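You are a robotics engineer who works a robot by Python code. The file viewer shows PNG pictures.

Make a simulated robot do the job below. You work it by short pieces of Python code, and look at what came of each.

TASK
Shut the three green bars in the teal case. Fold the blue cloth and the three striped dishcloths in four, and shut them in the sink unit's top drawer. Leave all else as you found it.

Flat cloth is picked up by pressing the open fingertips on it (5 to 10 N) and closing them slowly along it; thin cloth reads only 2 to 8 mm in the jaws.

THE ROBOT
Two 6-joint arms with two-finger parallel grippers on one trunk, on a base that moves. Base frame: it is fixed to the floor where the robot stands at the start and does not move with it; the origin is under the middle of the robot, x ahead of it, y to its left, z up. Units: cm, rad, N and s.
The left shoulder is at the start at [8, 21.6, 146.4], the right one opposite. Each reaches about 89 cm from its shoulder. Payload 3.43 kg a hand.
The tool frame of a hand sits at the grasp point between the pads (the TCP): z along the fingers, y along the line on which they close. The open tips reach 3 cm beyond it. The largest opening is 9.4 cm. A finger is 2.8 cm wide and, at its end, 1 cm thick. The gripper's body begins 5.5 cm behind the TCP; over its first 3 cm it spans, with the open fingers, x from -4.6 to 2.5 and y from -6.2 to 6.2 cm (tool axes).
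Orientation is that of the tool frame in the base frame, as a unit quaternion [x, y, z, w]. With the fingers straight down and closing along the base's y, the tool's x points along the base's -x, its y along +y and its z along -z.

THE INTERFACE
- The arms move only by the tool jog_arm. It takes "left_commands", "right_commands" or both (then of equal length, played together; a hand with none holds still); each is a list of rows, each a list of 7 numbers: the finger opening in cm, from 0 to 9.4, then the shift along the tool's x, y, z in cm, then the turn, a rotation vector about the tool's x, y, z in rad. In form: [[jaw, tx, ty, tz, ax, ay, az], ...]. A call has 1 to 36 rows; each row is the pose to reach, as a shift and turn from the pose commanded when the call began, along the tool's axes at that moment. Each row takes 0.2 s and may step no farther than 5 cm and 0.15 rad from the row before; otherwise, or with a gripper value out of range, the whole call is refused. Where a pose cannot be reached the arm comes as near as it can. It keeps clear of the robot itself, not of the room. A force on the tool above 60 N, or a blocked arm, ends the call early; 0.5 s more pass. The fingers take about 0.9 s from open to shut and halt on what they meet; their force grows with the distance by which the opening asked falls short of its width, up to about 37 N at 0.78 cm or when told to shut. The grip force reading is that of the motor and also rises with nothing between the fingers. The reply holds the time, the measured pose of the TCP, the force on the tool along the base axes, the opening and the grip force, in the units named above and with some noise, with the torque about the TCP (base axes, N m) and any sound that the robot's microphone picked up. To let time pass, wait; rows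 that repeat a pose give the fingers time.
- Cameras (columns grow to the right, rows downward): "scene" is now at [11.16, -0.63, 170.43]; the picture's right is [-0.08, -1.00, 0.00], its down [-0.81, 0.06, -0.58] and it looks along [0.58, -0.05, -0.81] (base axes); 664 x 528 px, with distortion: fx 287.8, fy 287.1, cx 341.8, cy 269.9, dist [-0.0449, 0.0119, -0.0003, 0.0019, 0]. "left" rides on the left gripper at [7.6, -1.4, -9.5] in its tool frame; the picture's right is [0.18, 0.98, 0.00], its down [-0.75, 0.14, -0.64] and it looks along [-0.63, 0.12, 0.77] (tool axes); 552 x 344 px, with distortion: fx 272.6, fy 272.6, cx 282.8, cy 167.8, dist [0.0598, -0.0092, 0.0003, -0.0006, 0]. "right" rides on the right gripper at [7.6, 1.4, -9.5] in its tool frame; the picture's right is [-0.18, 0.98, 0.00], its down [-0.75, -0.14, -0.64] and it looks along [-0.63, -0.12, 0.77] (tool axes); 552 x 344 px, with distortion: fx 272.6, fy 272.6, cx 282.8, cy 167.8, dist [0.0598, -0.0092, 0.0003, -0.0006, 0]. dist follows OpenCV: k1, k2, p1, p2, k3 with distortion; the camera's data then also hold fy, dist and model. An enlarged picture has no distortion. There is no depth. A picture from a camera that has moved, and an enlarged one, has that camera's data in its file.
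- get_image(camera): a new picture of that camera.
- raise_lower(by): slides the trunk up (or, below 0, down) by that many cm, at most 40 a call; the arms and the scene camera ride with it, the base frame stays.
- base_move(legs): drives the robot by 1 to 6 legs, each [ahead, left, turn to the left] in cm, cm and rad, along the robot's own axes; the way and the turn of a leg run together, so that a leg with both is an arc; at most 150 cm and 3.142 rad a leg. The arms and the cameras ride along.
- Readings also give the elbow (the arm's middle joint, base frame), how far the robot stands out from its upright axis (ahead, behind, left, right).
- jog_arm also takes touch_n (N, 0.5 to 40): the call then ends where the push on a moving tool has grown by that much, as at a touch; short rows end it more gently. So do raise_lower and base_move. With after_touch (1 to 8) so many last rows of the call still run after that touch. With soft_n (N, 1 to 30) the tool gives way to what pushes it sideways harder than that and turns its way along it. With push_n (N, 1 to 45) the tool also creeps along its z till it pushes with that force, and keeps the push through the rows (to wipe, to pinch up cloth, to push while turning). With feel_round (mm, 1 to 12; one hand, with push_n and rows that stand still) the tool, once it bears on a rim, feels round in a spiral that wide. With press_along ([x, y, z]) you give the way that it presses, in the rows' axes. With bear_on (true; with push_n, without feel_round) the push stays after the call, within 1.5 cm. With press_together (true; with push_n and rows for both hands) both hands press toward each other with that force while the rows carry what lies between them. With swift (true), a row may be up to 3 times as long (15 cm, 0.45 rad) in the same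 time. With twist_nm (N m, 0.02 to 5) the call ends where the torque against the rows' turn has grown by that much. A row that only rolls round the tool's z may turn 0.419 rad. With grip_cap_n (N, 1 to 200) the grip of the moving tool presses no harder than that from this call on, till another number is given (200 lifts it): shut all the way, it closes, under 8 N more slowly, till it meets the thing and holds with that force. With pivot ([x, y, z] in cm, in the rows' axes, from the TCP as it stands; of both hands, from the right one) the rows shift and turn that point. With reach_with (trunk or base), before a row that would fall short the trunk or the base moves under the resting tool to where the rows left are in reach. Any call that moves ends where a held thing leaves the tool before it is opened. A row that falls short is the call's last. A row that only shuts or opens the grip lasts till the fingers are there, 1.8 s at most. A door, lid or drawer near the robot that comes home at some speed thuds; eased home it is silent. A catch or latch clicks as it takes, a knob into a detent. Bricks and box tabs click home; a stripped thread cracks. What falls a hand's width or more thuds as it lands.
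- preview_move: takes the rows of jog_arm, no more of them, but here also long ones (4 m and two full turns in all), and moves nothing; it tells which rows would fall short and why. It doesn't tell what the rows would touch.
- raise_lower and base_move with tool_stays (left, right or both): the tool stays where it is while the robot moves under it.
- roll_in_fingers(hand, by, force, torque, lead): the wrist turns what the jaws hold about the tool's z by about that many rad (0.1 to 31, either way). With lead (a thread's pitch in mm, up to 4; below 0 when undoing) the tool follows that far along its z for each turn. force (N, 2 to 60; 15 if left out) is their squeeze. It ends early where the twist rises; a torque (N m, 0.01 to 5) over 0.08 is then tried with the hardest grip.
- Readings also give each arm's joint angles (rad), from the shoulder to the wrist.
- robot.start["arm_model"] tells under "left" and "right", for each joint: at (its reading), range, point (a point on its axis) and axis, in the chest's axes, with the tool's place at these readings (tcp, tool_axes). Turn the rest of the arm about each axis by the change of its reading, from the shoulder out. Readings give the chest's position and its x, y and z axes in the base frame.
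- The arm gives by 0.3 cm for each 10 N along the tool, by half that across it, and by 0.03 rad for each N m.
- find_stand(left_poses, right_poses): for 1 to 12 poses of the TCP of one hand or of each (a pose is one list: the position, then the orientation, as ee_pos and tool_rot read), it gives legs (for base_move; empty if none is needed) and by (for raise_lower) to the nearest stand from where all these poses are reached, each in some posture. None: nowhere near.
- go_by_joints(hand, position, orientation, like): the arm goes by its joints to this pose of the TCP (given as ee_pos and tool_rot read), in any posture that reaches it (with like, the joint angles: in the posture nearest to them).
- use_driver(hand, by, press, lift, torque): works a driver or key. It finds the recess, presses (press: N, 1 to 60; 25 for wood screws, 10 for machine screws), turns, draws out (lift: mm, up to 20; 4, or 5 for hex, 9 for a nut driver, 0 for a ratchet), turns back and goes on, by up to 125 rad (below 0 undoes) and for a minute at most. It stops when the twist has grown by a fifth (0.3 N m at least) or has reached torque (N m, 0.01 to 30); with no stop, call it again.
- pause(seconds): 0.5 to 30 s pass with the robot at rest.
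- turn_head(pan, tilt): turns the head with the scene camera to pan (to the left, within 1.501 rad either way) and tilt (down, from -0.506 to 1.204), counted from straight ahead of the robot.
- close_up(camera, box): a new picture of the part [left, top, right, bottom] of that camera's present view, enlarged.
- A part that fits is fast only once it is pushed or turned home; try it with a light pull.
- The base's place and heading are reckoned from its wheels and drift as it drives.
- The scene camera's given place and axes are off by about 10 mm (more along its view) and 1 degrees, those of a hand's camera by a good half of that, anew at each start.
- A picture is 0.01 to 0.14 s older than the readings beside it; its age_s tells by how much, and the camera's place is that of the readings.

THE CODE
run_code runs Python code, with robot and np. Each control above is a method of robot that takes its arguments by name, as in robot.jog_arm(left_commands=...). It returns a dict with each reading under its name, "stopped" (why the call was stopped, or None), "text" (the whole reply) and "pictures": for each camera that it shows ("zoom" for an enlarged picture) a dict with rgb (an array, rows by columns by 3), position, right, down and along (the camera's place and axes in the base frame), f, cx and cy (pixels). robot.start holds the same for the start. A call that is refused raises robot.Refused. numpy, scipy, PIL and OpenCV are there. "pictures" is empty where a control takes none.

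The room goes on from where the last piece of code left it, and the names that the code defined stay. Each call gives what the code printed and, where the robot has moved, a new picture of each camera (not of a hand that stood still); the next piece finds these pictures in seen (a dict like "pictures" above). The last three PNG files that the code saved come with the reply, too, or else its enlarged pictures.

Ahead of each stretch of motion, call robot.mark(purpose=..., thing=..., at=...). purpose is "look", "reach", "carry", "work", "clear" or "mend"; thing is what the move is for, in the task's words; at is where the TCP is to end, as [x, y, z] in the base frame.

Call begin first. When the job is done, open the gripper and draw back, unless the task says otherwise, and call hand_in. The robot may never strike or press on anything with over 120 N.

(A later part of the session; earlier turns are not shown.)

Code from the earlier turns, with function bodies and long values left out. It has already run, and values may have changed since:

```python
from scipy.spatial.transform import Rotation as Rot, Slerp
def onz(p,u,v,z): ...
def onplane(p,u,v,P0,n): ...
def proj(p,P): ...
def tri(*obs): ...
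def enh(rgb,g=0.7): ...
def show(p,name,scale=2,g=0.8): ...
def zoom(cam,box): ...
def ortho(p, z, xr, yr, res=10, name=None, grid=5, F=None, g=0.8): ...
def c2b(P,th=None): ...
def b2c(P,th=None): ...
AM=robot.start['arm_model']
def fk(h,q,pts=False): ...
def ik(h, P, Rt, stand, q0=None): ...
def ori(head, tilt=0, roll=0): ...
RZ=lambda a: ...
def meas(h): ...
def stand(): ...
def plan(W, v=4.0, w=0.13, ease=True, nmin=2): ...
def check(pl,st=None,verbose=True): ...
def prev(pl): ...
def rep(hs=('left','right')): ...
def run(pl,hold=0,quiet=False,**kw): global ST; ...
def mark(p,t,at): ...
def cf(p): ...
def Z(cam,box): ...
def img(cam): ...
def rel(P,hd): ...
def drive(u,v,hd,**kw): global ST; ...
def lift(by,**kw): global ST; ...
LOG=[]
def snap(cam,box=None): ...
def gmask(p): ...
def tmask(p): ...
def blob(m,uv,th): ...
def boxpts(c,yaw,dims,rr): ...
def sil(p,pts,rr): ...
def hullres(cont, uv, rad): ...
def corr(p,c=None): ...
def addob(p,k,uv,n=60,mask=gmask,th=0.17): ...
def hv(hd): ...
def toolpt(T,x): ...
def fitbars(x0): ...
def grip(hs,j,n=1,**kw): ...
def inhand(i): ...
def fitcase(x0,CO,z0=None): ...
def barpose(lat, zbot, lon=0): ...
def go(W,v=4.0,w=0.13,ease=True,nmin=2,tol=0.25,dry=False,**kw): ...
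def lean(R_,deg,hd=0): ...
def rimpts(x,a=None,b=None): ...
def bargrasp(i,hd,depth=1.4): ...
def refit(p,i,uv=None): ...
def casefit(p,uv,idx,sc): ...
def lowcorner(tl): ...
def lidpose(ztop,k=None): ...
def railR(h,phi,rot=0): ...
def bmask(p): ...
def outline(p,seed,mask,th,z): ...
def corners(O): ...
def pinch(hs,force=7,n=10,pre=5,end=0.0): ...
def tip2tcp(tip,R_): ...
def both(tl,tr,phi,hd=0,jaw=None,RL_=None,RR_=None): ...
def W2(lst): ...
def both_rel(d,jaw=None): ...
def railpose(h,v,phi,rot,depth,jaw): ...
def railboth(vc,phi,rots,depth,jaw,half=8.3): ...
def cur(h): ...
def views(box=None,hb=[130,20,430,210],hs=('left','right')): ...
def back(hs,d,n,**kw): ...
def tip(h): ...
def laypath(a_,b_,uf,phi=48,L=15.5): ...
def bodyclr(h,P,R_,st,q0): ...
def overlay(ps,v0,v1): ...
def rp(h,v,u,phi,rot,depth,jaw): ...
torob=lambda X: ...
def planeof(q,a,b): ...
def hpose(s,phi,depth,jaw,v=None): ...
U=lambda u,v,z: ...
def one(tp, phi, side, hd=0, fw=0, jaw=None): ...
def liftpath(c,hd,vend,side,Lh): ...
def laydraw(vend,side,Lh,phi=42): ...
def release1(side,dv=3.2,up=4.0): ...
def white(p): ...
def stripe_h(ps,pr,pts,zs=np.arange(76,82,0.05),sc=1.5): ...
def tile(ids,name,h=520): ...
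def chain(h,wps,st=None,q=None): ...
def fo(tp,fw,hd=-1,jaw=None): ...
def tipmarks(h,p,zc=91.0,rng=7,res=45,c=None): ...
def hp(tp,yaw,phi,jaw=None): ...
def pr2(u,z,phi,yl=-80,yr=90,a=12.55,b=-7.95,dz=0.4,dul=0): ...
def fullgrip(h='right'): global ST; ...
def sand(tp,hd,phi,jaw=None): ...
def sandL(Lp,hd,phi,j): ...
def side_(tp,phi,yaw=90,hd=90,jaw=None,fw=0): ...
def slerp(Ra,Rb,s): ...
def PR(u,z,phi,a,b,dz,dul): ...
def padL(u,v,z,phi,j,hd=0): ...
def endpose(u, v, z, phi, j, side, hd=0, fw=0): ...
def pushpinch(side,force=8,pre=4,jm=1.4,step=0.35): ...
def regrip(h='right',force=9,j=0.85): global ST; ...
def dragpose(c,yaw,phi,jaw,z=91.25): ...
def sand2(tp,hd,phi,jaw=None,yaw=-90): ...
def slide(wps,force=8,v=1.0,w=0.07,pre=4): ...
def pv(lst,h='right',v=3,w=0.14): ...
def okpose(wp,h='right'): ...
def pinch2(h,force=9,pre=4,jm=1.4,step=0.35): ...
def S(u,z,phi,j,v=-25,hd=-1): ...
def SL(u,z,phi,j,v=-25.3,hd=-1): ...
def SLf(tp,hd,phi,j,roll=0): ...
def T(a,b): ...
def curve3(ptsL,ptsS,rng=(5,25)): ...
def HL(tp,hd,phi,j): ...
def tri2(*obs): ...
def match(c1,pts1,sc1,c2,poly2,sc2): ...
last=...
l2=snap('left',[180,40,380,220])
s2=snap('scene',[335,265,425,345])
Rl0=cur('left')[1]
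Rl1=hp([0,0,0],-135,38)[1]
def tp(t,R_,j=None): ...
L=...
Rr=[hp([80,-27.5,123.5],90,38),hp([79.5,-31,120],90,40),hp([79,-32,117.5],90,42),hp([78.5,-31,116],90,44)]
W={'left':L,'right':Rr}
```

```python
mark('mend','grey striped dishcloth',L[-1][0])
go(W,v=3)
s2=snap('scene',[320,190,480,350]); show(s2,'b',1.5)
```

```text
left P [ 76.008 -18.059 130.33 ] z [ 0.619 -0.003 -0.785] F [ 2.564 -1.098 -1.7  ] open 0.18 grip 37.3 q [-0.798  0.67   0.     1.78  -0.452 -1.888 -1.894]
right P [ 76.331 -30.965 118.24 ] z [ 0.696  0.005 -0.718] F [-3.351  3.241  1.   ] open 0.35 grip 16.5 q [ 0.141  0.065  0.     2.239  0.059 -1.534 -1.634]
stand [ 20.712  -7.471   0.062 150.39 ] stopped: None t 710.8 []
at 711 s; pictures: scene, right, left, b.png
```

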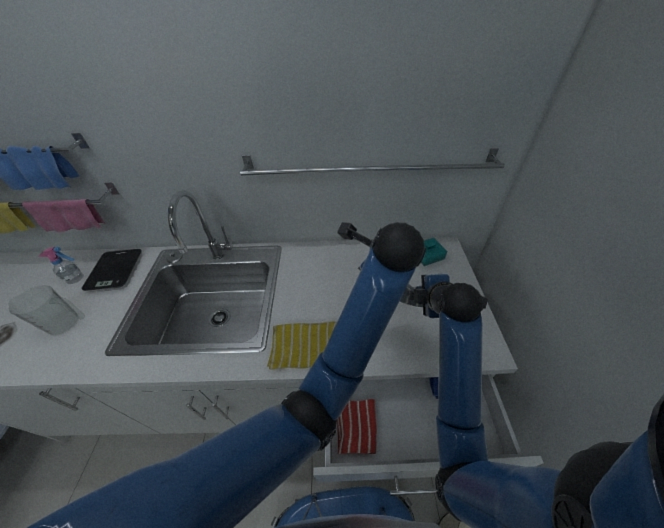

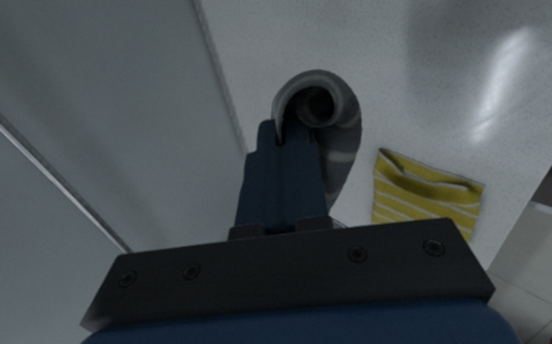

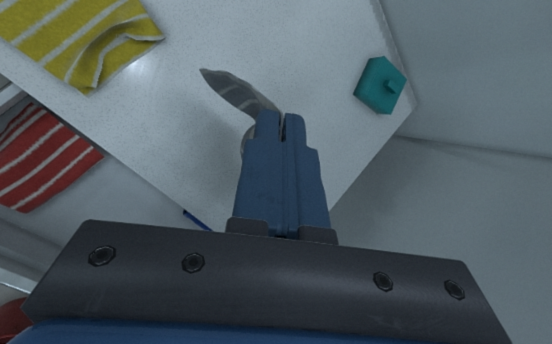

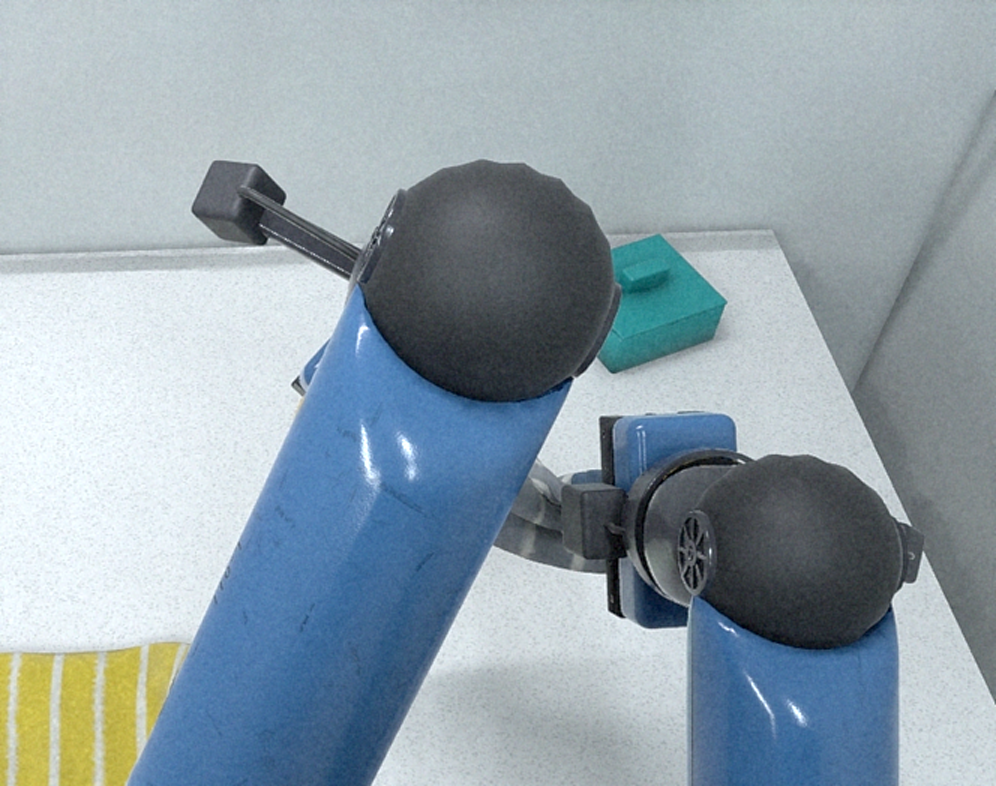

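```python
Rr=[hp([78.4,-31.2,116.1],90,44,3.0),hp([76,-34,116.5],80,45,4.5),hp([71,-31,112],45,49,4.5),hp([68,-23,107.5],15,53,4.5),hp([68,-18,106],0,55,4.5)]
L=[hp([78,-18,128],-135,38),hp([78.5,-17,128.5],-135,38),hp([79.5,-15.5,129.5],-135,40),hp([80,-14.5,130],-135,41),hp([80,-14,130],-135,42)]
W={'left':L,'right':Rr}
pl=go(W,v=3.5,dry=True)
```

```text
left n 16 err 0.00 row 2 wrist min -1.90 max -1.87 elbow 1.77..1.86 q end [-0.72   0.655  0.     1.858 -0.442 -1.865 -1.971]
right n 16 err 0.00 row 14 wrist min -1.54 max -0.97 elbow 2.20..2.37 q end [-0.449 -0.386  0.     2.2   -0.503 -0.981  0.608]
left rows 16 ik err 0.00 max dq 0.02 q end [-0.72   0.655  0.     1.858 -0.442 -1.865 -1.971] elbow [ 47.139  -0.758 123.938] arm low over counter 146.5 cam low 141.2
right rows 16 ik err 0.00 max dq 0.24 q end [-0.449 -0.386  0.     2.2   -0.503 -0.981  0.608] elbow [ 21.085 -33.503 115.438] arm low over counter 133.0 cam low 106.9
every row is in reach
at 712 s; pictures: scene
```

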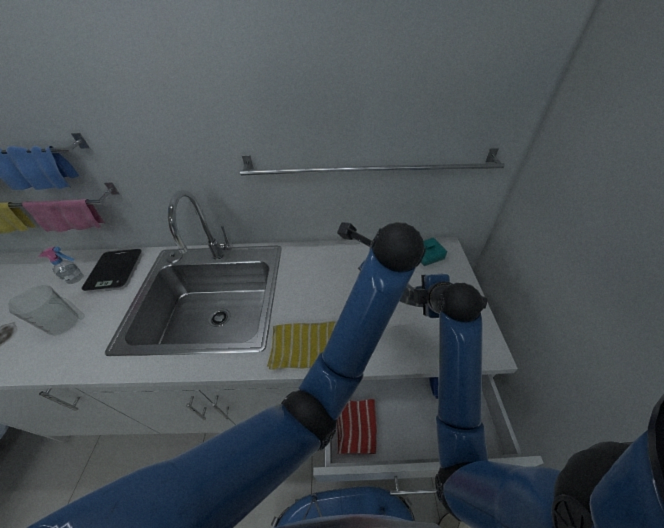

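```python
mark('mend','grey striped dishcloth',Rr[-1][0])
grip('right',3.5,1)
go({'left':L[1:],'right':Rr[1:]},v=3.5)
r1=snap('right'); show(r1,'a',1.8)
l1=snap('left'); show(l1,'c',1.8)
s2=snap('scene',[300,190,460,350]); show(s2,'b',1.2)
```

```text
right P [ 76.387 -30.993 118.19 ] z [ 0.695  0.003 -0.719] F [-3.258  2.519  0.8  ] open 3.54 grip 0.1 q [ 0.141  0.066  0.     2.236  0.059 -1.534 -1.634]
stand [ 20.72   -7.482   0.062 150.39 ] stopped: None t 712.6 []
left P [ 77.888 -14.016 132.24 ] z [ 0.666 -0.005 -0.746] F [ 0.967 -0.956  1.3  ] open 0.18 grip 36.9 q [-0.719  0.656  0.     1.862 -0.435 -1.873 -1.974]
right P [ 65.473 -17.963 107.77 ] z [ 0.823  0.    -0.569] F [-3.473  3.765  1.3  ] open 4.55 grip 0.0 q [-0.454 -0.389  0.     2.201 -0.511 -0.977  0.616]
stand [ 20.71   -7.481   0.062 150.39 ] stopped: None t 716.1 []
at 717 s; pictures: scene, right, left, a.png, c.png, b.png
```

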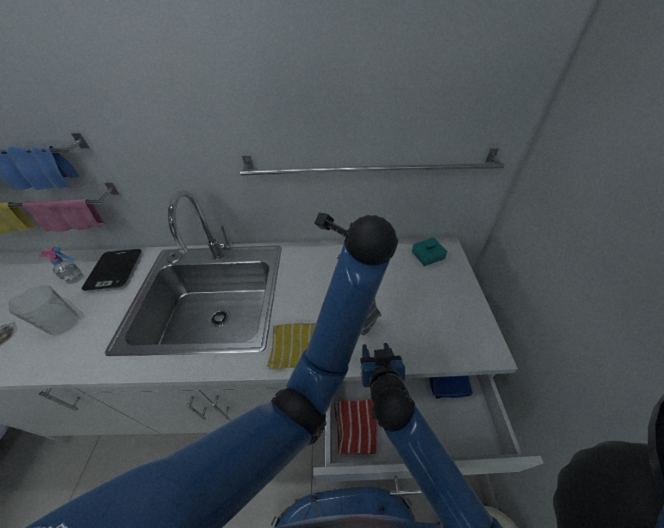

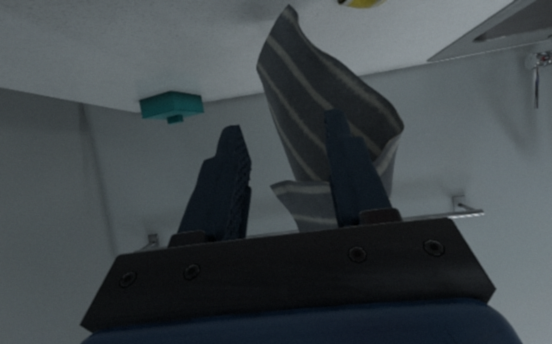

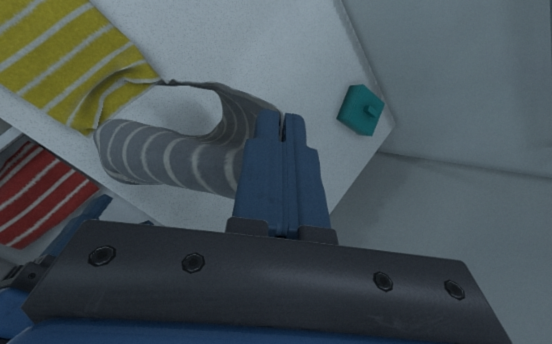

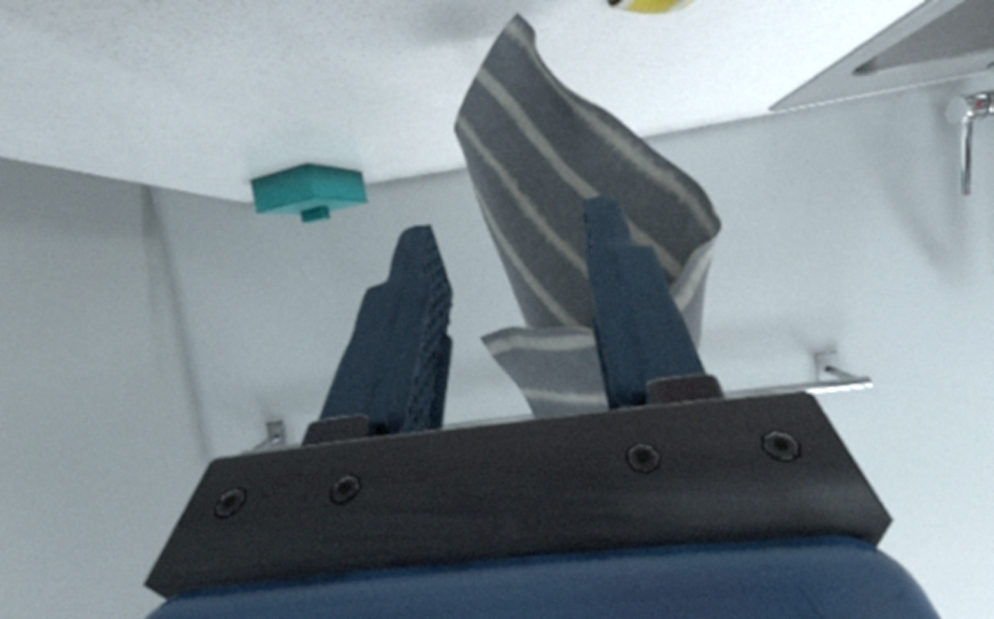

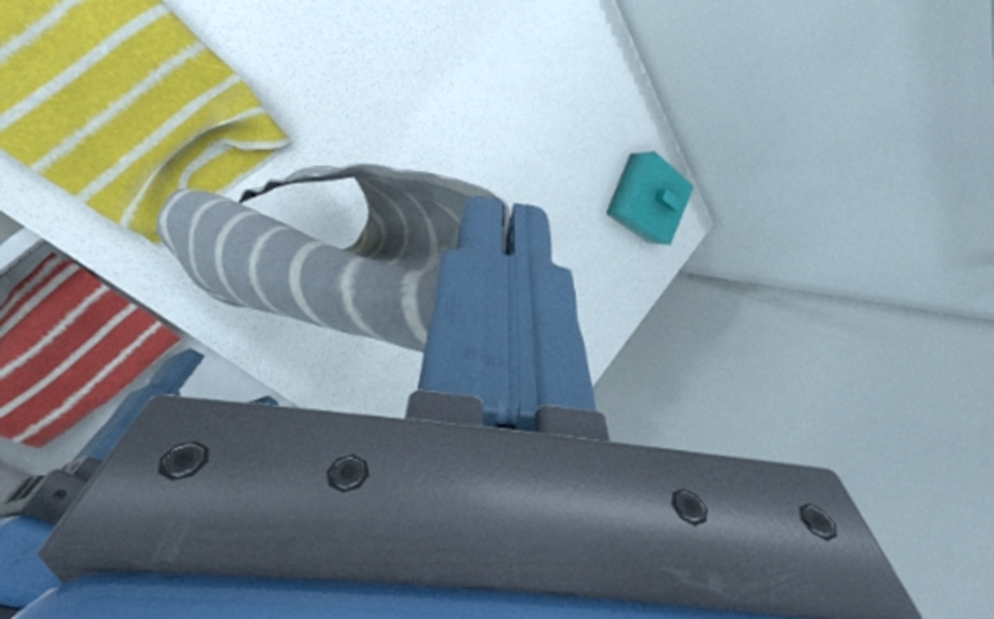

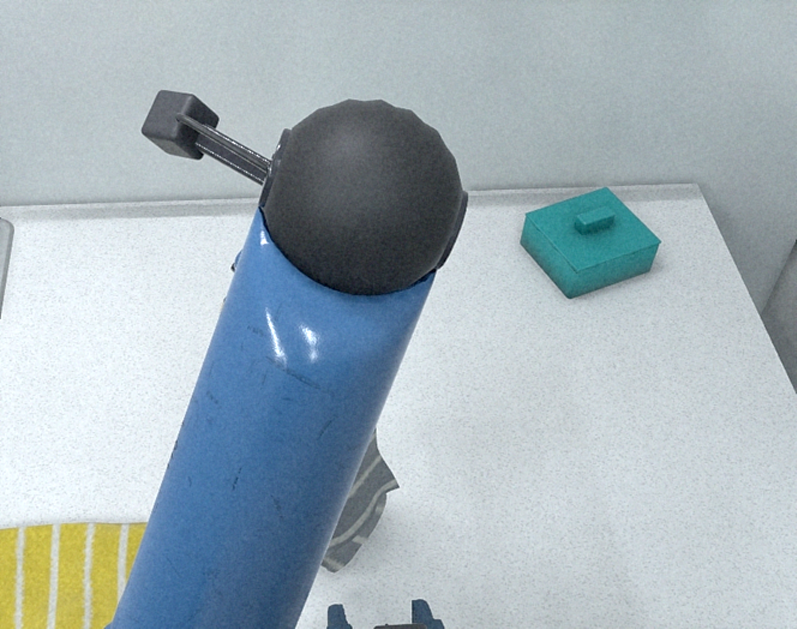

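```python
r2=snap('right',[240,80,430,240]); show(r2,'a',1.8)
s2=snap('scene',[350,295,400,345]); show(s2,'b',1.5)
l2=snap('left',[70,60,290,210]); show(l2,'c',1.8)
```

```text
at 720 s; pictures: a.png, b.png, c.png
```

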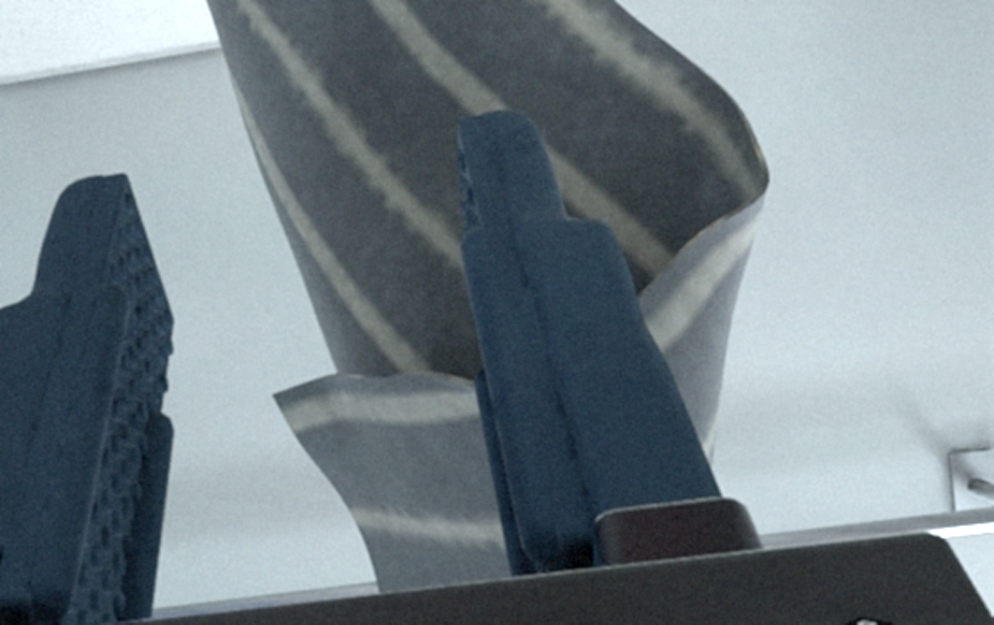

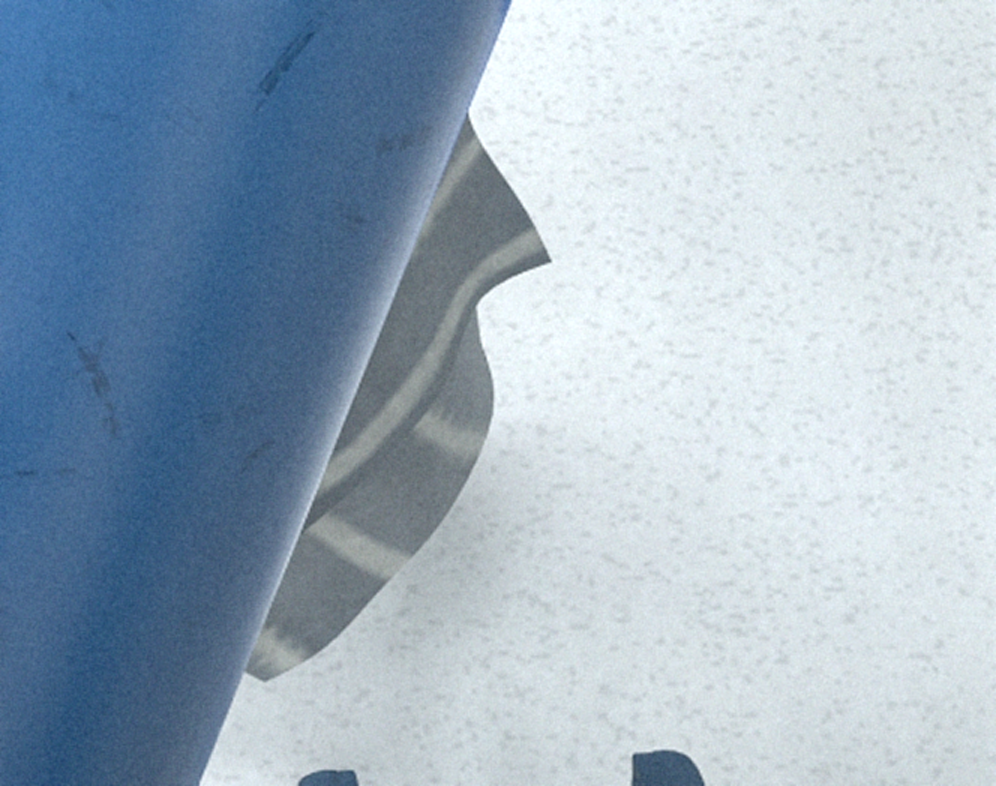

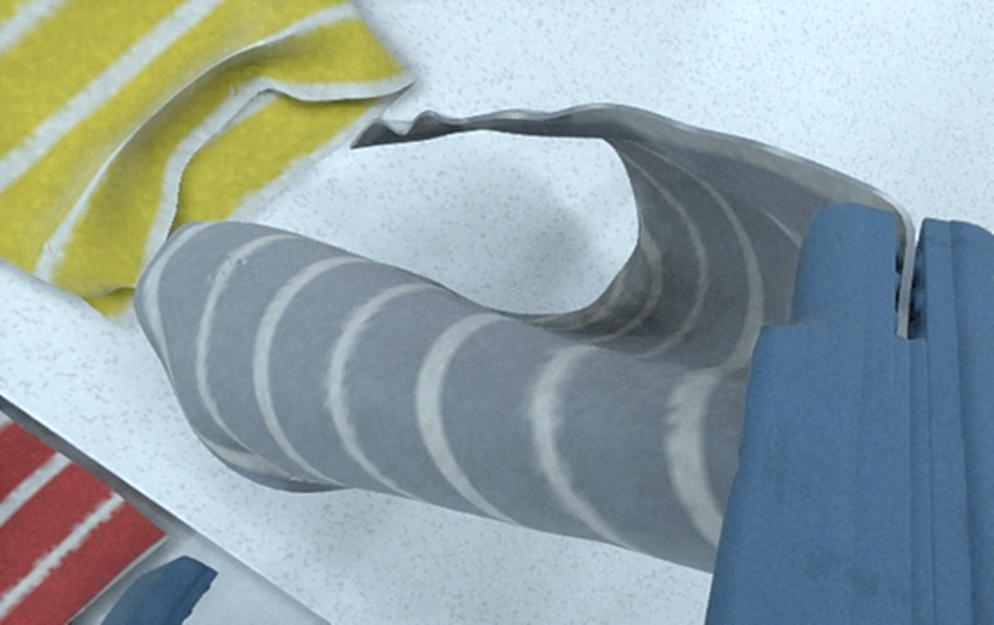

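```python
cs=corr(s2); cr=corr(r2); cl=corr(l2)
print(tri2((cs,551/1.5,262/1.5),(cr,273/1.8,396/1.8)))
match(cs,[(510,277),(478,303),(455,360),(415,420),(370,465),(310,522)],1.5,cr,[(273,396),(335,374),(410,374),(475,380),(560,355),(640,295),(700,232),(765,190)],1.8)
match(cs,[(520,205),(480,140),(468,115)],1.5,cr,[(273,396),(300,445),(350,510),(378,585)],1.8)
print(tri2((cs,267/1.5,680/1.5),(corr(r1),517/1.8,14/1.8)))
```

```text
(array([ 76.93 , -19.867, 109.545]), 0.18202909120655045)
(510, 277) [([76.8, -18.9, 109.3], [320.0, 379.0], 0.03)]
(478, 303) [([76.4, -18.4, 109.2], [340.0, 374.0], 0.02)]
(455, 360) [([75.3, -17.8, 109.1], [361.0, 374.0], 0.02)]
(415, 420) [([74.1, -16.9, 109.1], [404.0, 374.0], 0.02)]
(370, 465) [([73.2, -16.1, 109.2], [446.0, 377.0], 0.02)]
(310, 522) [([72.2, -15.0, 109.1], [508.0, 370.0], 0.02)]
(520, 205) [([76.6, -18.9, 111.9], [335.0, 490.0], 0.01)]
(480, 140) [([76.3, -18.1, 114.2], [378.0, 585.0], 0.11)]
(468, 115) [([76.8, -18.0, 114.3], [378.0, 585.0], 0.2)]
(array([ 77.493, -16.127,  94.542]), 0.8068301848364349)
at 720 s; pictures: none, as the robot has not moved
```

```python
print(np.array(AM['left']['range']))
Rl0=cur('left')[1]; t0=tip('left')
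def rz(d): return Rot.from_euler('z',d,degrees=True).as_matrix()
tL=np.array([84,-7,131.5]); rot=-65
Cn=tL+rz(rot)@(np.array([76.9,-19.9,109.5])-t0); print(Cn)
L=[tp(t0+(tL-t0)*s,rz(rot*s)@Rl0) for s in (.35,.7,1)]
hd=127+rot
pre=Cn-4.5*hv(hd)+[0,0,0.6]
Rr=[HL([69,-18.5,107.5],22,66,4),HL([72,-16,109.5],44,77,3.5),HL(pre,hd,86,3.2)]
W={'left':L,'right':Rr}
pl=go(W,v=3,dry=True)
chain('right',[HL(Cn+3*hv(hd)+[0,0,0.9],hd,86,3.2)])
```

```text
[[-1.867  1.867]
 [-1.152  2.164]
 [ 0.     0.   ]
 [ 0.035  2.566]
 [-2.862  2.862]
 [-2.007  2.007]
 [-3.002  3.002]]
[ 77.343  -6.684 111.   ]
left n 11 err 0.00 row 9 wrist min -1.92 max -1.84 elbow 1.70..1.95 q end [-0.206  0.759  0.     1.699  0.638 -1.923 -2.953]
right n 11 err 0.00 row 9 wrist min -1.17 max -0.62 elbow 1.70..2.21 q end [ 0.145 -0.036  0.     1.697  1.457 -1.175 -1.443]
left rows 11 ik err 0.00 max dq 0.13 q end [-0.206  0.759  0.     1.699  0.638 -1.923 -2.953] elbow [ 54.677  10.551 126.665] arm low over counter 134.8 cam low 142.9
right rows 11 ik err 0.00 max dq 0.44 q end [ 0.145 -0.036  0.     1.697  1.457 -1.175 -1.443] elbow [ 32.387 -28.712 114.055] arm low over counter 113.2 cam low 104.8
every row is in reach
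[ 77.3  -6.7 112.1] err 0.00 [-0.04  0.06  0.    1.59  1.43 -0.99 -1.42]
at 722 s; pictures: scene
```

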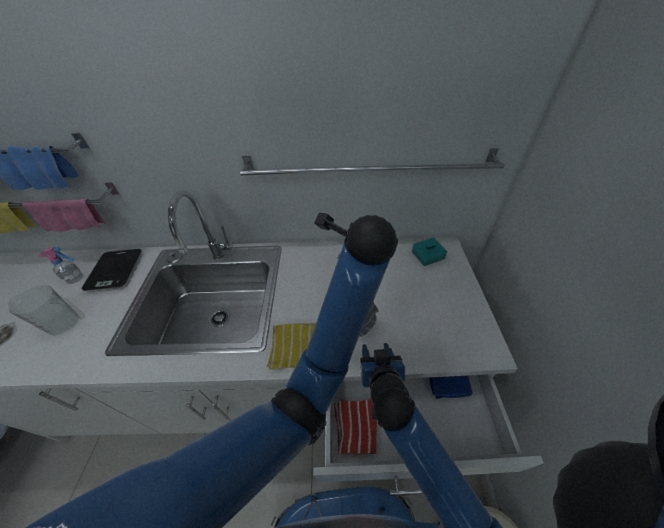

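```python
tL=np.array([83,-10,131.0]); rot=-48
Cn=tL+rz(rot)@(np.array([76.9,-19.9,109.5])-t0); print(Cn)
L=[tp(t0+(tL-t0)*s,rz(rot*s)@Rl0) for s in (.35,.7,1)]
hd=127+rot
pre=Cn-4.5*hv(hd)+[0,0,0.6]
Rr=[HL([69,-19.5,107.5],26,66,4),HL([72.5,-19.5,109.5],54,77,3.5),HL(pre,hd,86,3.2)]
W={'left':L,'right':Rr}
mark('mend','grey striped dishcloth',Rr[-1][0])
go(W,v=3,w=0.11)
robot.pause(seconds=1.0) if False else None
r2=snap('right'); show(r2,'a',1.8)
s2=snap('scene',[315,280,415,370]); show(s2,'b',1.5)
```

```text
[ 76.541 -11.644 110.5  ]
left P [ 81.561  -8.556 133.23 ] z [ 0.447 -0.501 -0.741] F [ 0.922 -1.253  2.9  ] open 0.18 grip 37.3 q [-0.339  0.679  0.     1.854  0.386 -1.859 -2.681]
right P [ 75.012 -19.02  111.44 ] z [ 0.184  0.98  -0.072] F [-4.414  2.897 -0.1  ] open 3.27 grip 0.1 q [ 0.314  0.195  0.     1.408  1.501 -1.637 -1.543]
stand [ 20.71   -7.481   0.062 150.39 ] stopped: None t 726.2 []
at 727 s; pictures: scene, right, left, a.png, b.png
```

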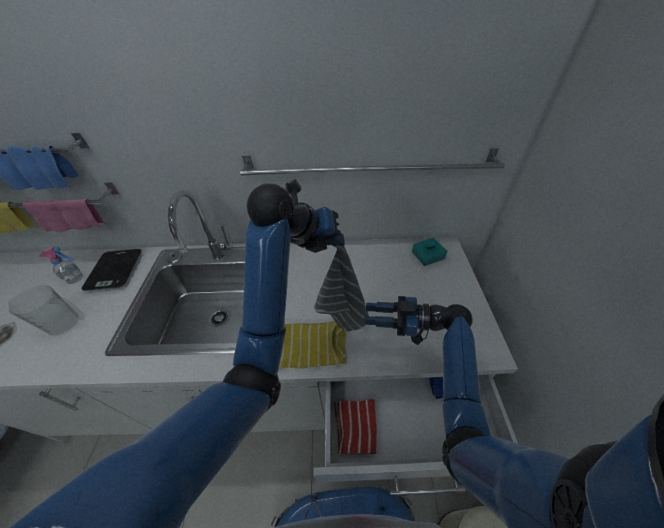

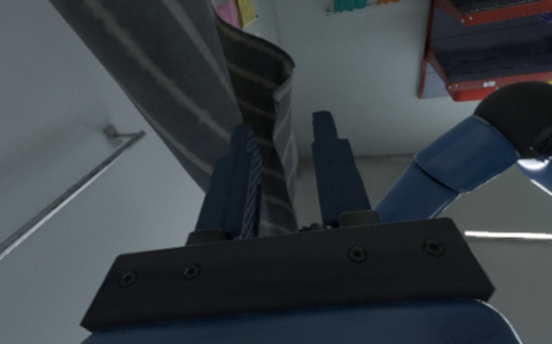

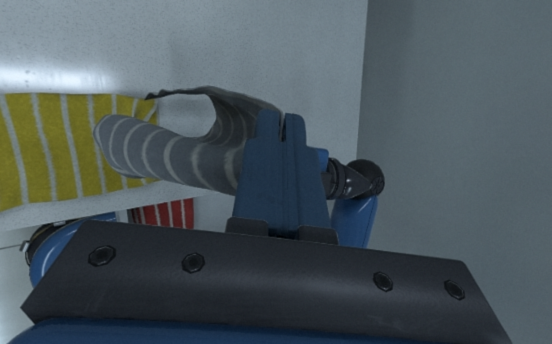

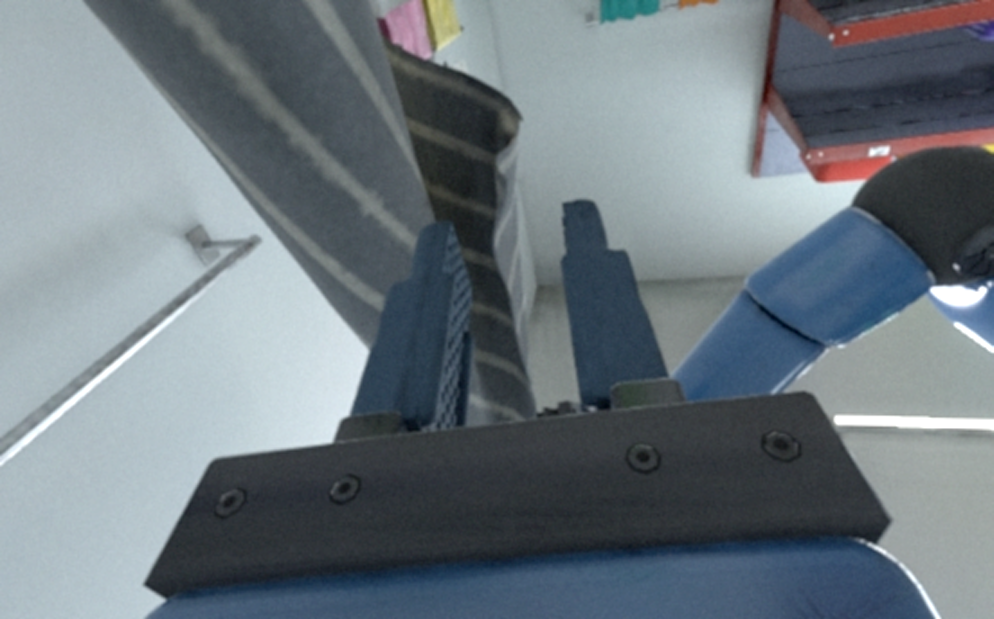

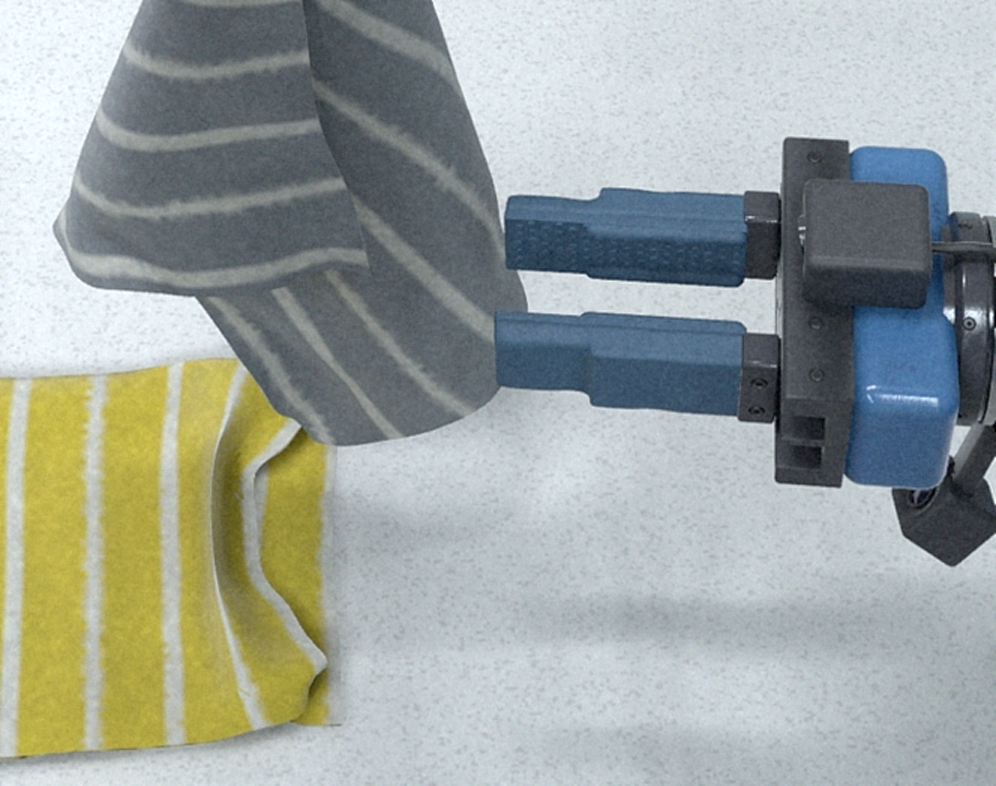

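```python
r3=snap('right',[200,30,360,200]); show(r3,'a',1.8)
cs=corr(s2); cr=corr(r2)
print(tri2((cs,368/1.5,268/1.5),(cr,499/1.8,156/1.8)))
match(cs,[(330,268),(270,288),(200,296),(130,290),(80,283)],1.5,cr,[(499,156),(512,140),(521,118),(505,97),(470,78)],1.8)
match(cs,[(350,190),(322,130),(310,60)],1.5,cr,[(499,156),(497,200),(494,250),(515,320),(533,400)],1.8)
print(tip('right'))
```

```text
(array([ 77.003, -11.69 , 109.93 ]), 0.3698396848382747)
(330, 268) [([77.1, -10.6, 110.2], [499.0, 156.0], 0.16)]
(270, 288) [([76.8, -8.7, 110.0], [513.0, 138.0], 0.0), ([78.3, -8.7, 107.6], [470.0, 78.0], 0.17)]
(200, 296) [([77.2, -6.5, 109.2], [510.0, 103.0], 0.0), ([77.4, -6.5, 108.9], [504.0, 97.0], 0.0)]
(130, 290) [([77.7, -4.3, 109.3], [505.0, 98.0], 0.2)]
(80, 283) []
(350, 190) [([77.8, -11.3, 113.7], [494.0, 244.0], 0.0)]
(322, 130) [([78.0, -10.4, 116.4], [504.0, 284.0], 0.02)]
(310, 60) [([78.0, -10.0, 119.7], [518.0, 332.0], 0.02)]
[ 75.683 -16.061 111.1  ]
at 728 s; pictures: a.png
```

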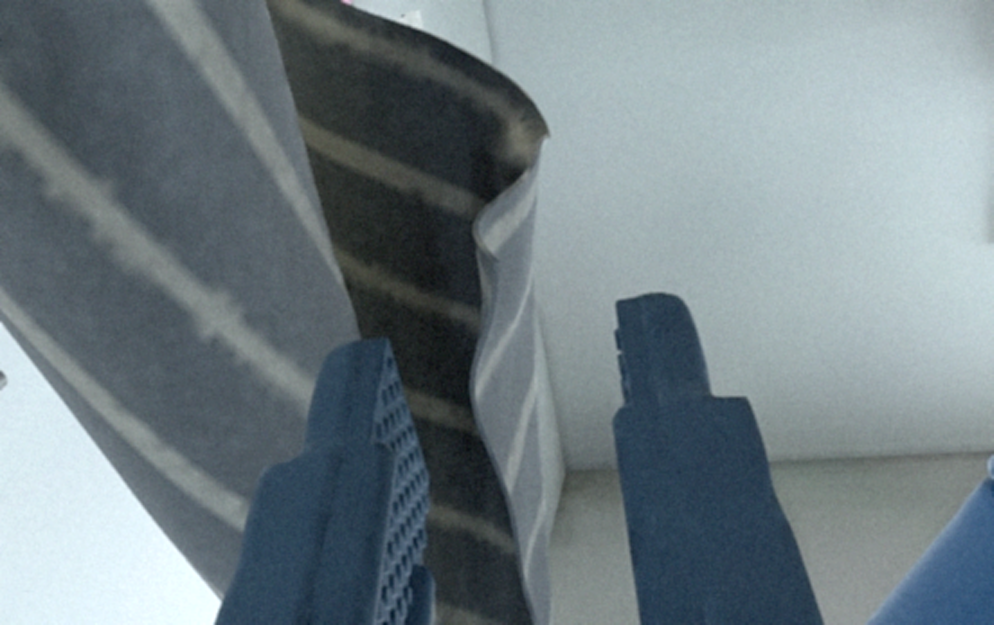

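```python
W={'right':[HL([76.7,-12,111.3],81,86,3.0),HL([77.1,-8.7,111.3],82,87,2.9)]}
mark('mend','grey striped dishcloth',W['right'][-1][0])
go(W,v=2.2)
grip('right',0,1)
r2=snap('right',[200,30,400,230]); show(r2,'a',1.6)
s2=snap('scene',[305,240,405,350]); show(s2,'b',1.5)
```

```text
right P [ 76.582 -11.632 111.55 ] z [ 0.138  0.989 -0.048] F [-4.004  2.936  0.5  ] open 2.97 grip 0.2 q [ 0.14   0.236  0.     1.342  1.522 -1.511 -1.56 ]
stand [ 20.727  -7.503   0.062 150.39 ] stopped: None t 729.8 []
right P [ 76.532 -11.625 111.51 ] z [ 0.137  0.989 -0.049] F [-4.195  3.673  0.4  ] open 0.51 grip 37.4 q [ 0.14   0.234  0.     1.344  1.522 -1.511 -1.56 ]
stand [ 20.742  -7.475   0.062 150.39 ] stopped: None t 730.6 []
at 731 s; pictures: scene, right, a.png, b.png
```

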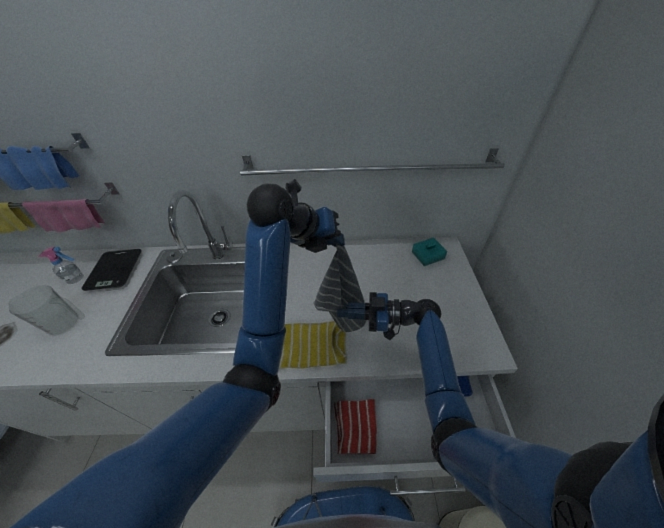

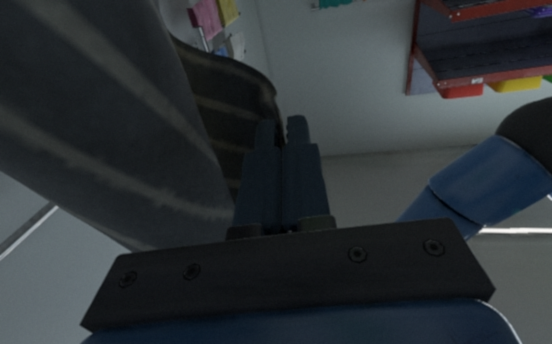

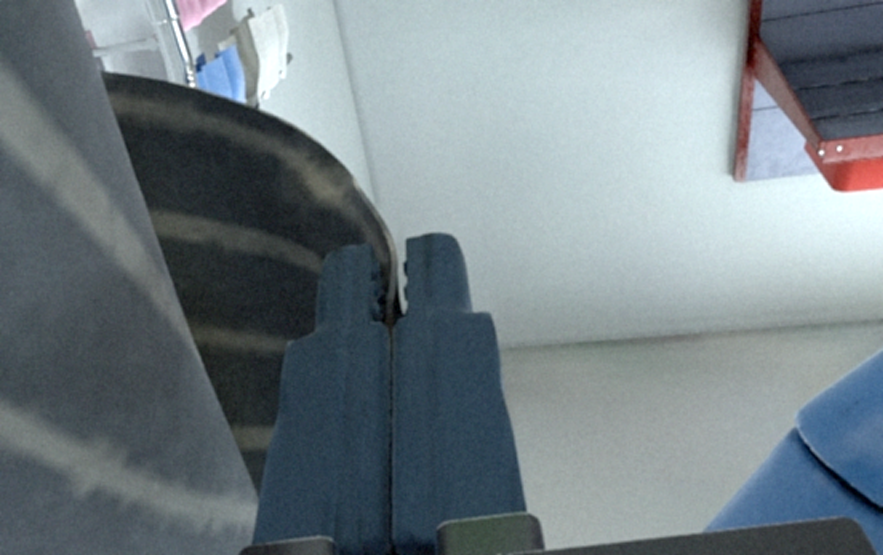

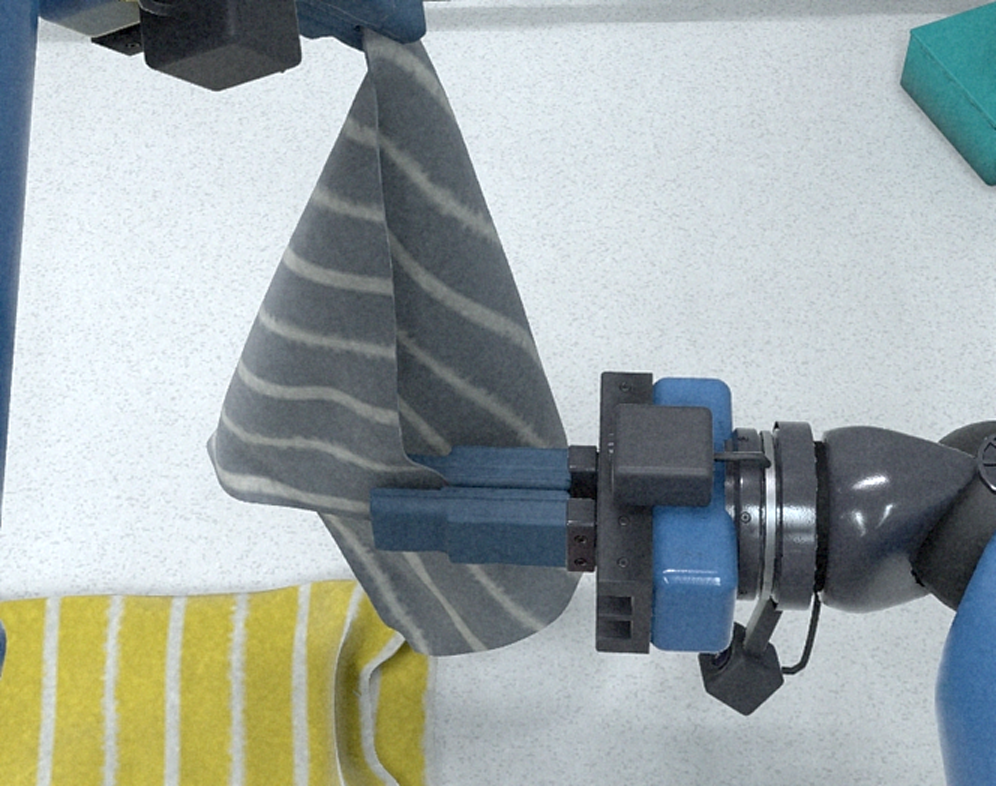

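```python
st=stand()
for cz in (150.4,140,132,125):
    for phi in (0,-15,-30):
        out=[]
        for yaw in (90,-90):
            wp=sand2([86,-25,93],0,phi,0,yaw)
            q,e,pp=ik('right',wp[0],wp[1],(st[0],st[1],st[2],cz),np.array([0,0.6,0,1.2,0,-1.2,-1.5 if yaw==90 else 1.5]))
            out.append('%.1f %s'%(e,np.round(q,2)))
        print(cz,phi,out[0])
print(np.round(pp,1))
```

```text
150.4 0 0.0 [-0.    0.65  0.    0.8   0.   -1.45 -1.51]
150.4 -15 2.0 [ 0.01  0.95  0.    0.22  0.01 -1.36 -1.52]
150.4 -30 6.2 [ 0.01  0.96  0.    0.22  0.03 -1.48 -1.52]
140 0 0.0 [-0.    0.63  0.    1.17  0.   -1.8  -1.51]
140 -15 0.0 [ 0.01  0.89  0.    0.66  0.02 -1.81 -1.51]
140 -30 3.1 [ 0.01  1.1   0.    0.22  0.03 -1.73 -1.52]
132 0 0.1 [-0.    0.68  0.    1.33  0.   -2.01 -1.51]
132 -15 1.1 [ 0.01  0.93  0.    0.81  0.02 -2.01 -1.51]
132 -30 1.4 [ 0.01  1.2   0.    0.22  0.03 -1.9  -1.52]
125 0 4.0 [-0.    0.73  0.    1.4   0.   -2.01 -1.51]
125 -15 3.7 [ 0.01  1.21  0.    0.43  0.02 -2.01 -1.51]
125 -30 0.3 [ 0.01  1.32  0.    0.18  0.03 -2.01 -1.51]
[[ 30.  -28.5 135.2]
 [ 30.  -28.5 125. ]
 [ 40.5 -28.  122.3]
 [ 66.  -26.6 119.6]
 [ 75.8 -26.1 115.1]
 [ 97.3 -25.  113.5]
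 [ 93.9 -25.  107.4]]
at 731 s; pictures: none, as the robot has not moved
```

```python
def two(u,z,phi,vc,d=13.2,sp=10,jaw=None,dz=0,skew=0):
    # both hands, closing across the cloth, cameras outward; splayed by sp deg in the cloth's plane
    out=[]
    for s_,yaw in ((1,-90),(-1,90)):
        R_=lean(lean(ori(yaw,0),sp,-90*s_),phi,0)
        out.append((tip2tcp([u+s_*skew/2,vc+s_*d/2,z+s_*dz/2],R_),R_,jaw))
    return tuple(out)
st=stand()
for vc in (0,-8,-16,-24,-30):
    print('vc',vc)
    for u,z,phi in ((66,91.4,56),(66,114,45),(52,101,30),(64.5,87,35),(55,78.5,22)):
        a,b=two(u,z,phi,vc); o=[]
        for h,wp,q0 in (('left',a,[-.3,.2,0,1.8,0,-1.3,-1.5]),('right',b,[.1,.1,0,2,0,-1.3,-1.5])):
            q,e,pp=ik(h,wp[0],wp[1],st,np.array(q0)); o.append('%s e%.1f q1 %.2f el %.2f wr %.2f elbow %s'%(h[0],e,q[1],q[3],q[5],np.round(pp[2],0)))
        print('  ',(u,z,phi),o)
```

```text
vc 0
   (66, 91.4, 56) ['l e0.0 q1 -0.38 el 1.72 wr -0.35 elbow [ 23.  15. 140.]', 'r e0.0 q1 -0.26 el 1.63 wr -0.67 elbow [ 28. -31. 140.]']
   (66, 114, 45) ['l e0.0 q1 -0.24 el 2.45 wr -1.41 elbow [ 25.  15. 140.]', 'r e0.0 q1 -0.13 el 2.35 wr -1.49 elbow [ 29. -29. 140.]']
   (52, 101, 30) ['l e0.0 q1 -0.63 el 2.38 wr -1.21 elbow [ 21.  16. 142.]', 'r e0.0 q1 -0.40 el 2.26 wr -1.43 elbow [ 28. -32. 140.]']
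   (64.5, 87, 35) ['l e0.0 q1 -0.28 el 1.70 wr -0.79 elbow [ 24.  15. 140.]', 'r e0.0 q1 -0.19 el 1.62 wr -0.86 elbow [ 28. -30. 140.]']
   (55, 78.5, 22) ['l e0.0 q1 -0.35 el 1.54 wr -0.79 elbow [ 24.  15. 140.]', 'r e0.0 q1 -0.22 el 1.45 wr -0.84 elbow [ 28. -30. 140.]']
vc -8
   (66, 91.4, 56) ['l e0.0 q1 -0.31 el 1.66 wr -0.48 elbow [ 25.  16. 140.]', 'r e0.0 q1 -0.39 el 1.72 wr -0.45 elbow [ 26. -31. 140.]']
   (66, 114, 45) ['l e0.0 q1 -0.16 el 2.39 wr -1.44 elbow [ 26.  15. 140.]', 'r e0.0 q1 -0.26 el 2.47 wr -1.42 elbow [ 28. -30. 140.]']
   (52, 101, 30) ['l e0.0 q1 -0.50 el 2.32 wr -1.31 elbow [ 24.  18. 141.]', 'r e0.0 q1 -0.60 el 2.37 wr -1.26 elbow [ 26. -33. 141.]']
   (64.5, 87, 35) ['l e0.0 q1 -0.22 el 1.64 wr -0.80 elbow [ 25.  16. 140.]', 'r e0.0 q1 -0.31 el 1.71 wr -0.78 elbow [ 27. -30. 140.]']
   (55, 78.5, 22) ['l e0.0 q1 -0.27 el 1.48 wr -0.80 elbow [ 25.  16. 140.]', 'r e0.0 q1 -0.35 el 1.55 wr -0.78 elbow [ 27. -30. 140.]']
vc -16
   (66, 91.4, 56) ['l e0.0 q1 -0.17 el 1.55 wr -0.66 elbow [ 26.  16. 140.]', 'r e0.0 q1 -0.46 el 1.76 wr -0.33 elbow [ 25. -29. 141.]']
   (66, 114, 45) ['l e0.0 q1 -0.04 el 2.26 wr -1.49 elbow [ 27.  15. 140.]', 'r e0.0 q1 -0.33 el 2.52 wr -1.40 elbow [ 27. -29. 140.]']
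   (52, 101, 30) ['l e0.0 q1 -0.31 el 2.20 wr -1.44 elbow [ 26.  17. 140.]', 'r e0.0 q1 -0.73 el 2.42 wr -1.15 elbow [ 23. -30. 142.]']
   (64.5, 87, 35) ['l e0.0 q1 -0.10 el 1.53 wr -0.86 elbow [ 27.  15. 140.]', 'r e0.0 q1 -0.36 el 1.75 wr -0.78 elbow [ 26. -29. 140.]']
   (55, 78.5, 22) ['l e0.0 q1 -0.14 el 1.37 wr -0.85 elbow [ 26.  16. 140.]', 'r e0.0 q1 -0.42 el 1.59 wr -0.78 elbow [ 26. -29. 140.]']
vc -24
   (66, 91.4, 56) ['l e0.0 q1 -0.00 el 1.38 wr -0.79 elbow [ 27.  15. 140.]', 'r e0.0 q1 -0.43 el 1.75 wr -0.60 elbow [ 26. -27. 141.]']
   (66, 114, 45) ['l e0.0 q1 0.11 el 2.08 wr -1.51 elbow [ 28.  14. 140.]', 'r e0.0 q1 -0.30 el 2.50 wr -1.48 elbow [ 27. -28. 140.]']
   (52, 101, 30) ['l e0.0 q1 -0.11 el 2.02 wr -1.51 elbow [ 27.  16. 140.]', 'r e0.0 q1 -0.68 el 2.40 wr -1.37 elbow [ 24. -25. 142.]']
   (64.5, 87, 35) ['l e0.0 q1 0.06 el 1.36 wr -0.91 elbow [ 28.  14. 140.]', 'r e0.0 q1 -0.34 el 1.74 wr -0.90 elbow [ 27. -27. 140.]']
   (55, 78.5, 22) ['l e0.0 q1 0.04 el 1.18 wr -0.87 elbow [ 28.  14. 140.]', 'r e0.0 q1 -0.39 el 1.57 wr -0.91 elbow [ 26. -27. 140.]']
vc -30
   (66, 91.4, 56) ['l e0.0 q1 0.15 el 1.20 wr -0.84 elbow [ 28.  13. 140.]', 'r e0.0 q1 -0.36 el 1.70 wr -0.84 elbow [ 27. -26. 140.]']
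   (66, 114, 45) ['l e0.0 q1 0.23 el 1.92 wr -1.51 elbow [ 29.  12. 140.]', 'r e0.0 q1 -0.23 el 2.44 wr -1.59 elbow [ 28. -27. 140.]']
   (52, 101, 30) ['l e0.0 q1 0.04 el 1.86 wr -1.52 elbow [ 28.  14. 140.]', 'r e0.0 q1 -0.55 el 2.35 wr -1.58 elbow [ 26. -24. 141.]']
   (64.5, 87, 35) ['l e0.0 q1 0.20 el 1.17 wr -0.91 elbow [ 29.  13. 140.]', 'r e0.0 q1 -0.28 el 1.69 wr -1.02 elbow [ 27. -27. 140.]']
   (55, 78.5, 22) ['l e0.0 q1 0.20 el 0.97 wr -0.85 elbow [ 28.  13. 140.]', 'r e0.0 q1 -0.32 el 1.52 wr -1.04 elbow [ 27. -26. 140.]']
at 731 s; pictures: none, as the robot has not moved
```

```python
Rl0=cur('left')[1]; Rr0=cur('right')[1]
eL=hp([71,-20.7,123.5],-95,44); eR=hp([71,-37.7,123.2],92,44)
L=[tp([81,-12,129.8],slerp(Rl0,eL[1],.25)),tp([77,-16.5,127],slerp(Rl0,eL[1],.62)),eL]
Rr=[tp([76,-17,114],slerp(Rr0,eR[1],.25)),tp([74,-28.5,119],slerp(Rr0,eR[1],.62)),eR]
W={'left':L,'right':Rr}
pl=go(W,v=3,w=0.11,dry=True)
print(np.round([np.linalg.norm(a+3*ra[:,2]-b-3*rb[:,2]) for a,ra,b,rb in zip(pl['left']['P'],pl['left']['R'],pl['right']['P'],pl['right']['R'])],1))
```

```text
left n 18 err 0.00 row 17 wrist min -1.85 max -1.72 elbow 1.86..2.02 q end [-0.973  0.479  0.     1.901 -0.599 -1.8   -1.064]
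right n 18 err 0.00 row 13 wrist min -1.91 max -1.52 elbow 1.37..2.52 q end [ 0.419  0.091  0.     2.517  0.256 -1.863 -1.792]
left rows 18 ik err 0.00 max dq 0.11 q end [-0.973  0.479  0.     1.901 -0.599 -1.8   -1.064] elbow [ 39.615  -1.265 119.959] arm low over counter 137.8 cam low 133.0
right rows 18 ik err 0.00 max dq 0.11 q end [ 0.419  0.091  0.     2.517  0.256 -1.863 -1.792] elbow [ 36.571 -30.946 114.652] arm low over counter 113.2 cam low 104.8
every row is in reach
[20.4 19.7 18.8 18.  17.3 16.6 16.  15.4 15.  14.8 14.7 14.9 15.1 15.5 15.9 16.4 16.9 17. ]
at 733 s; pictures: scene
```

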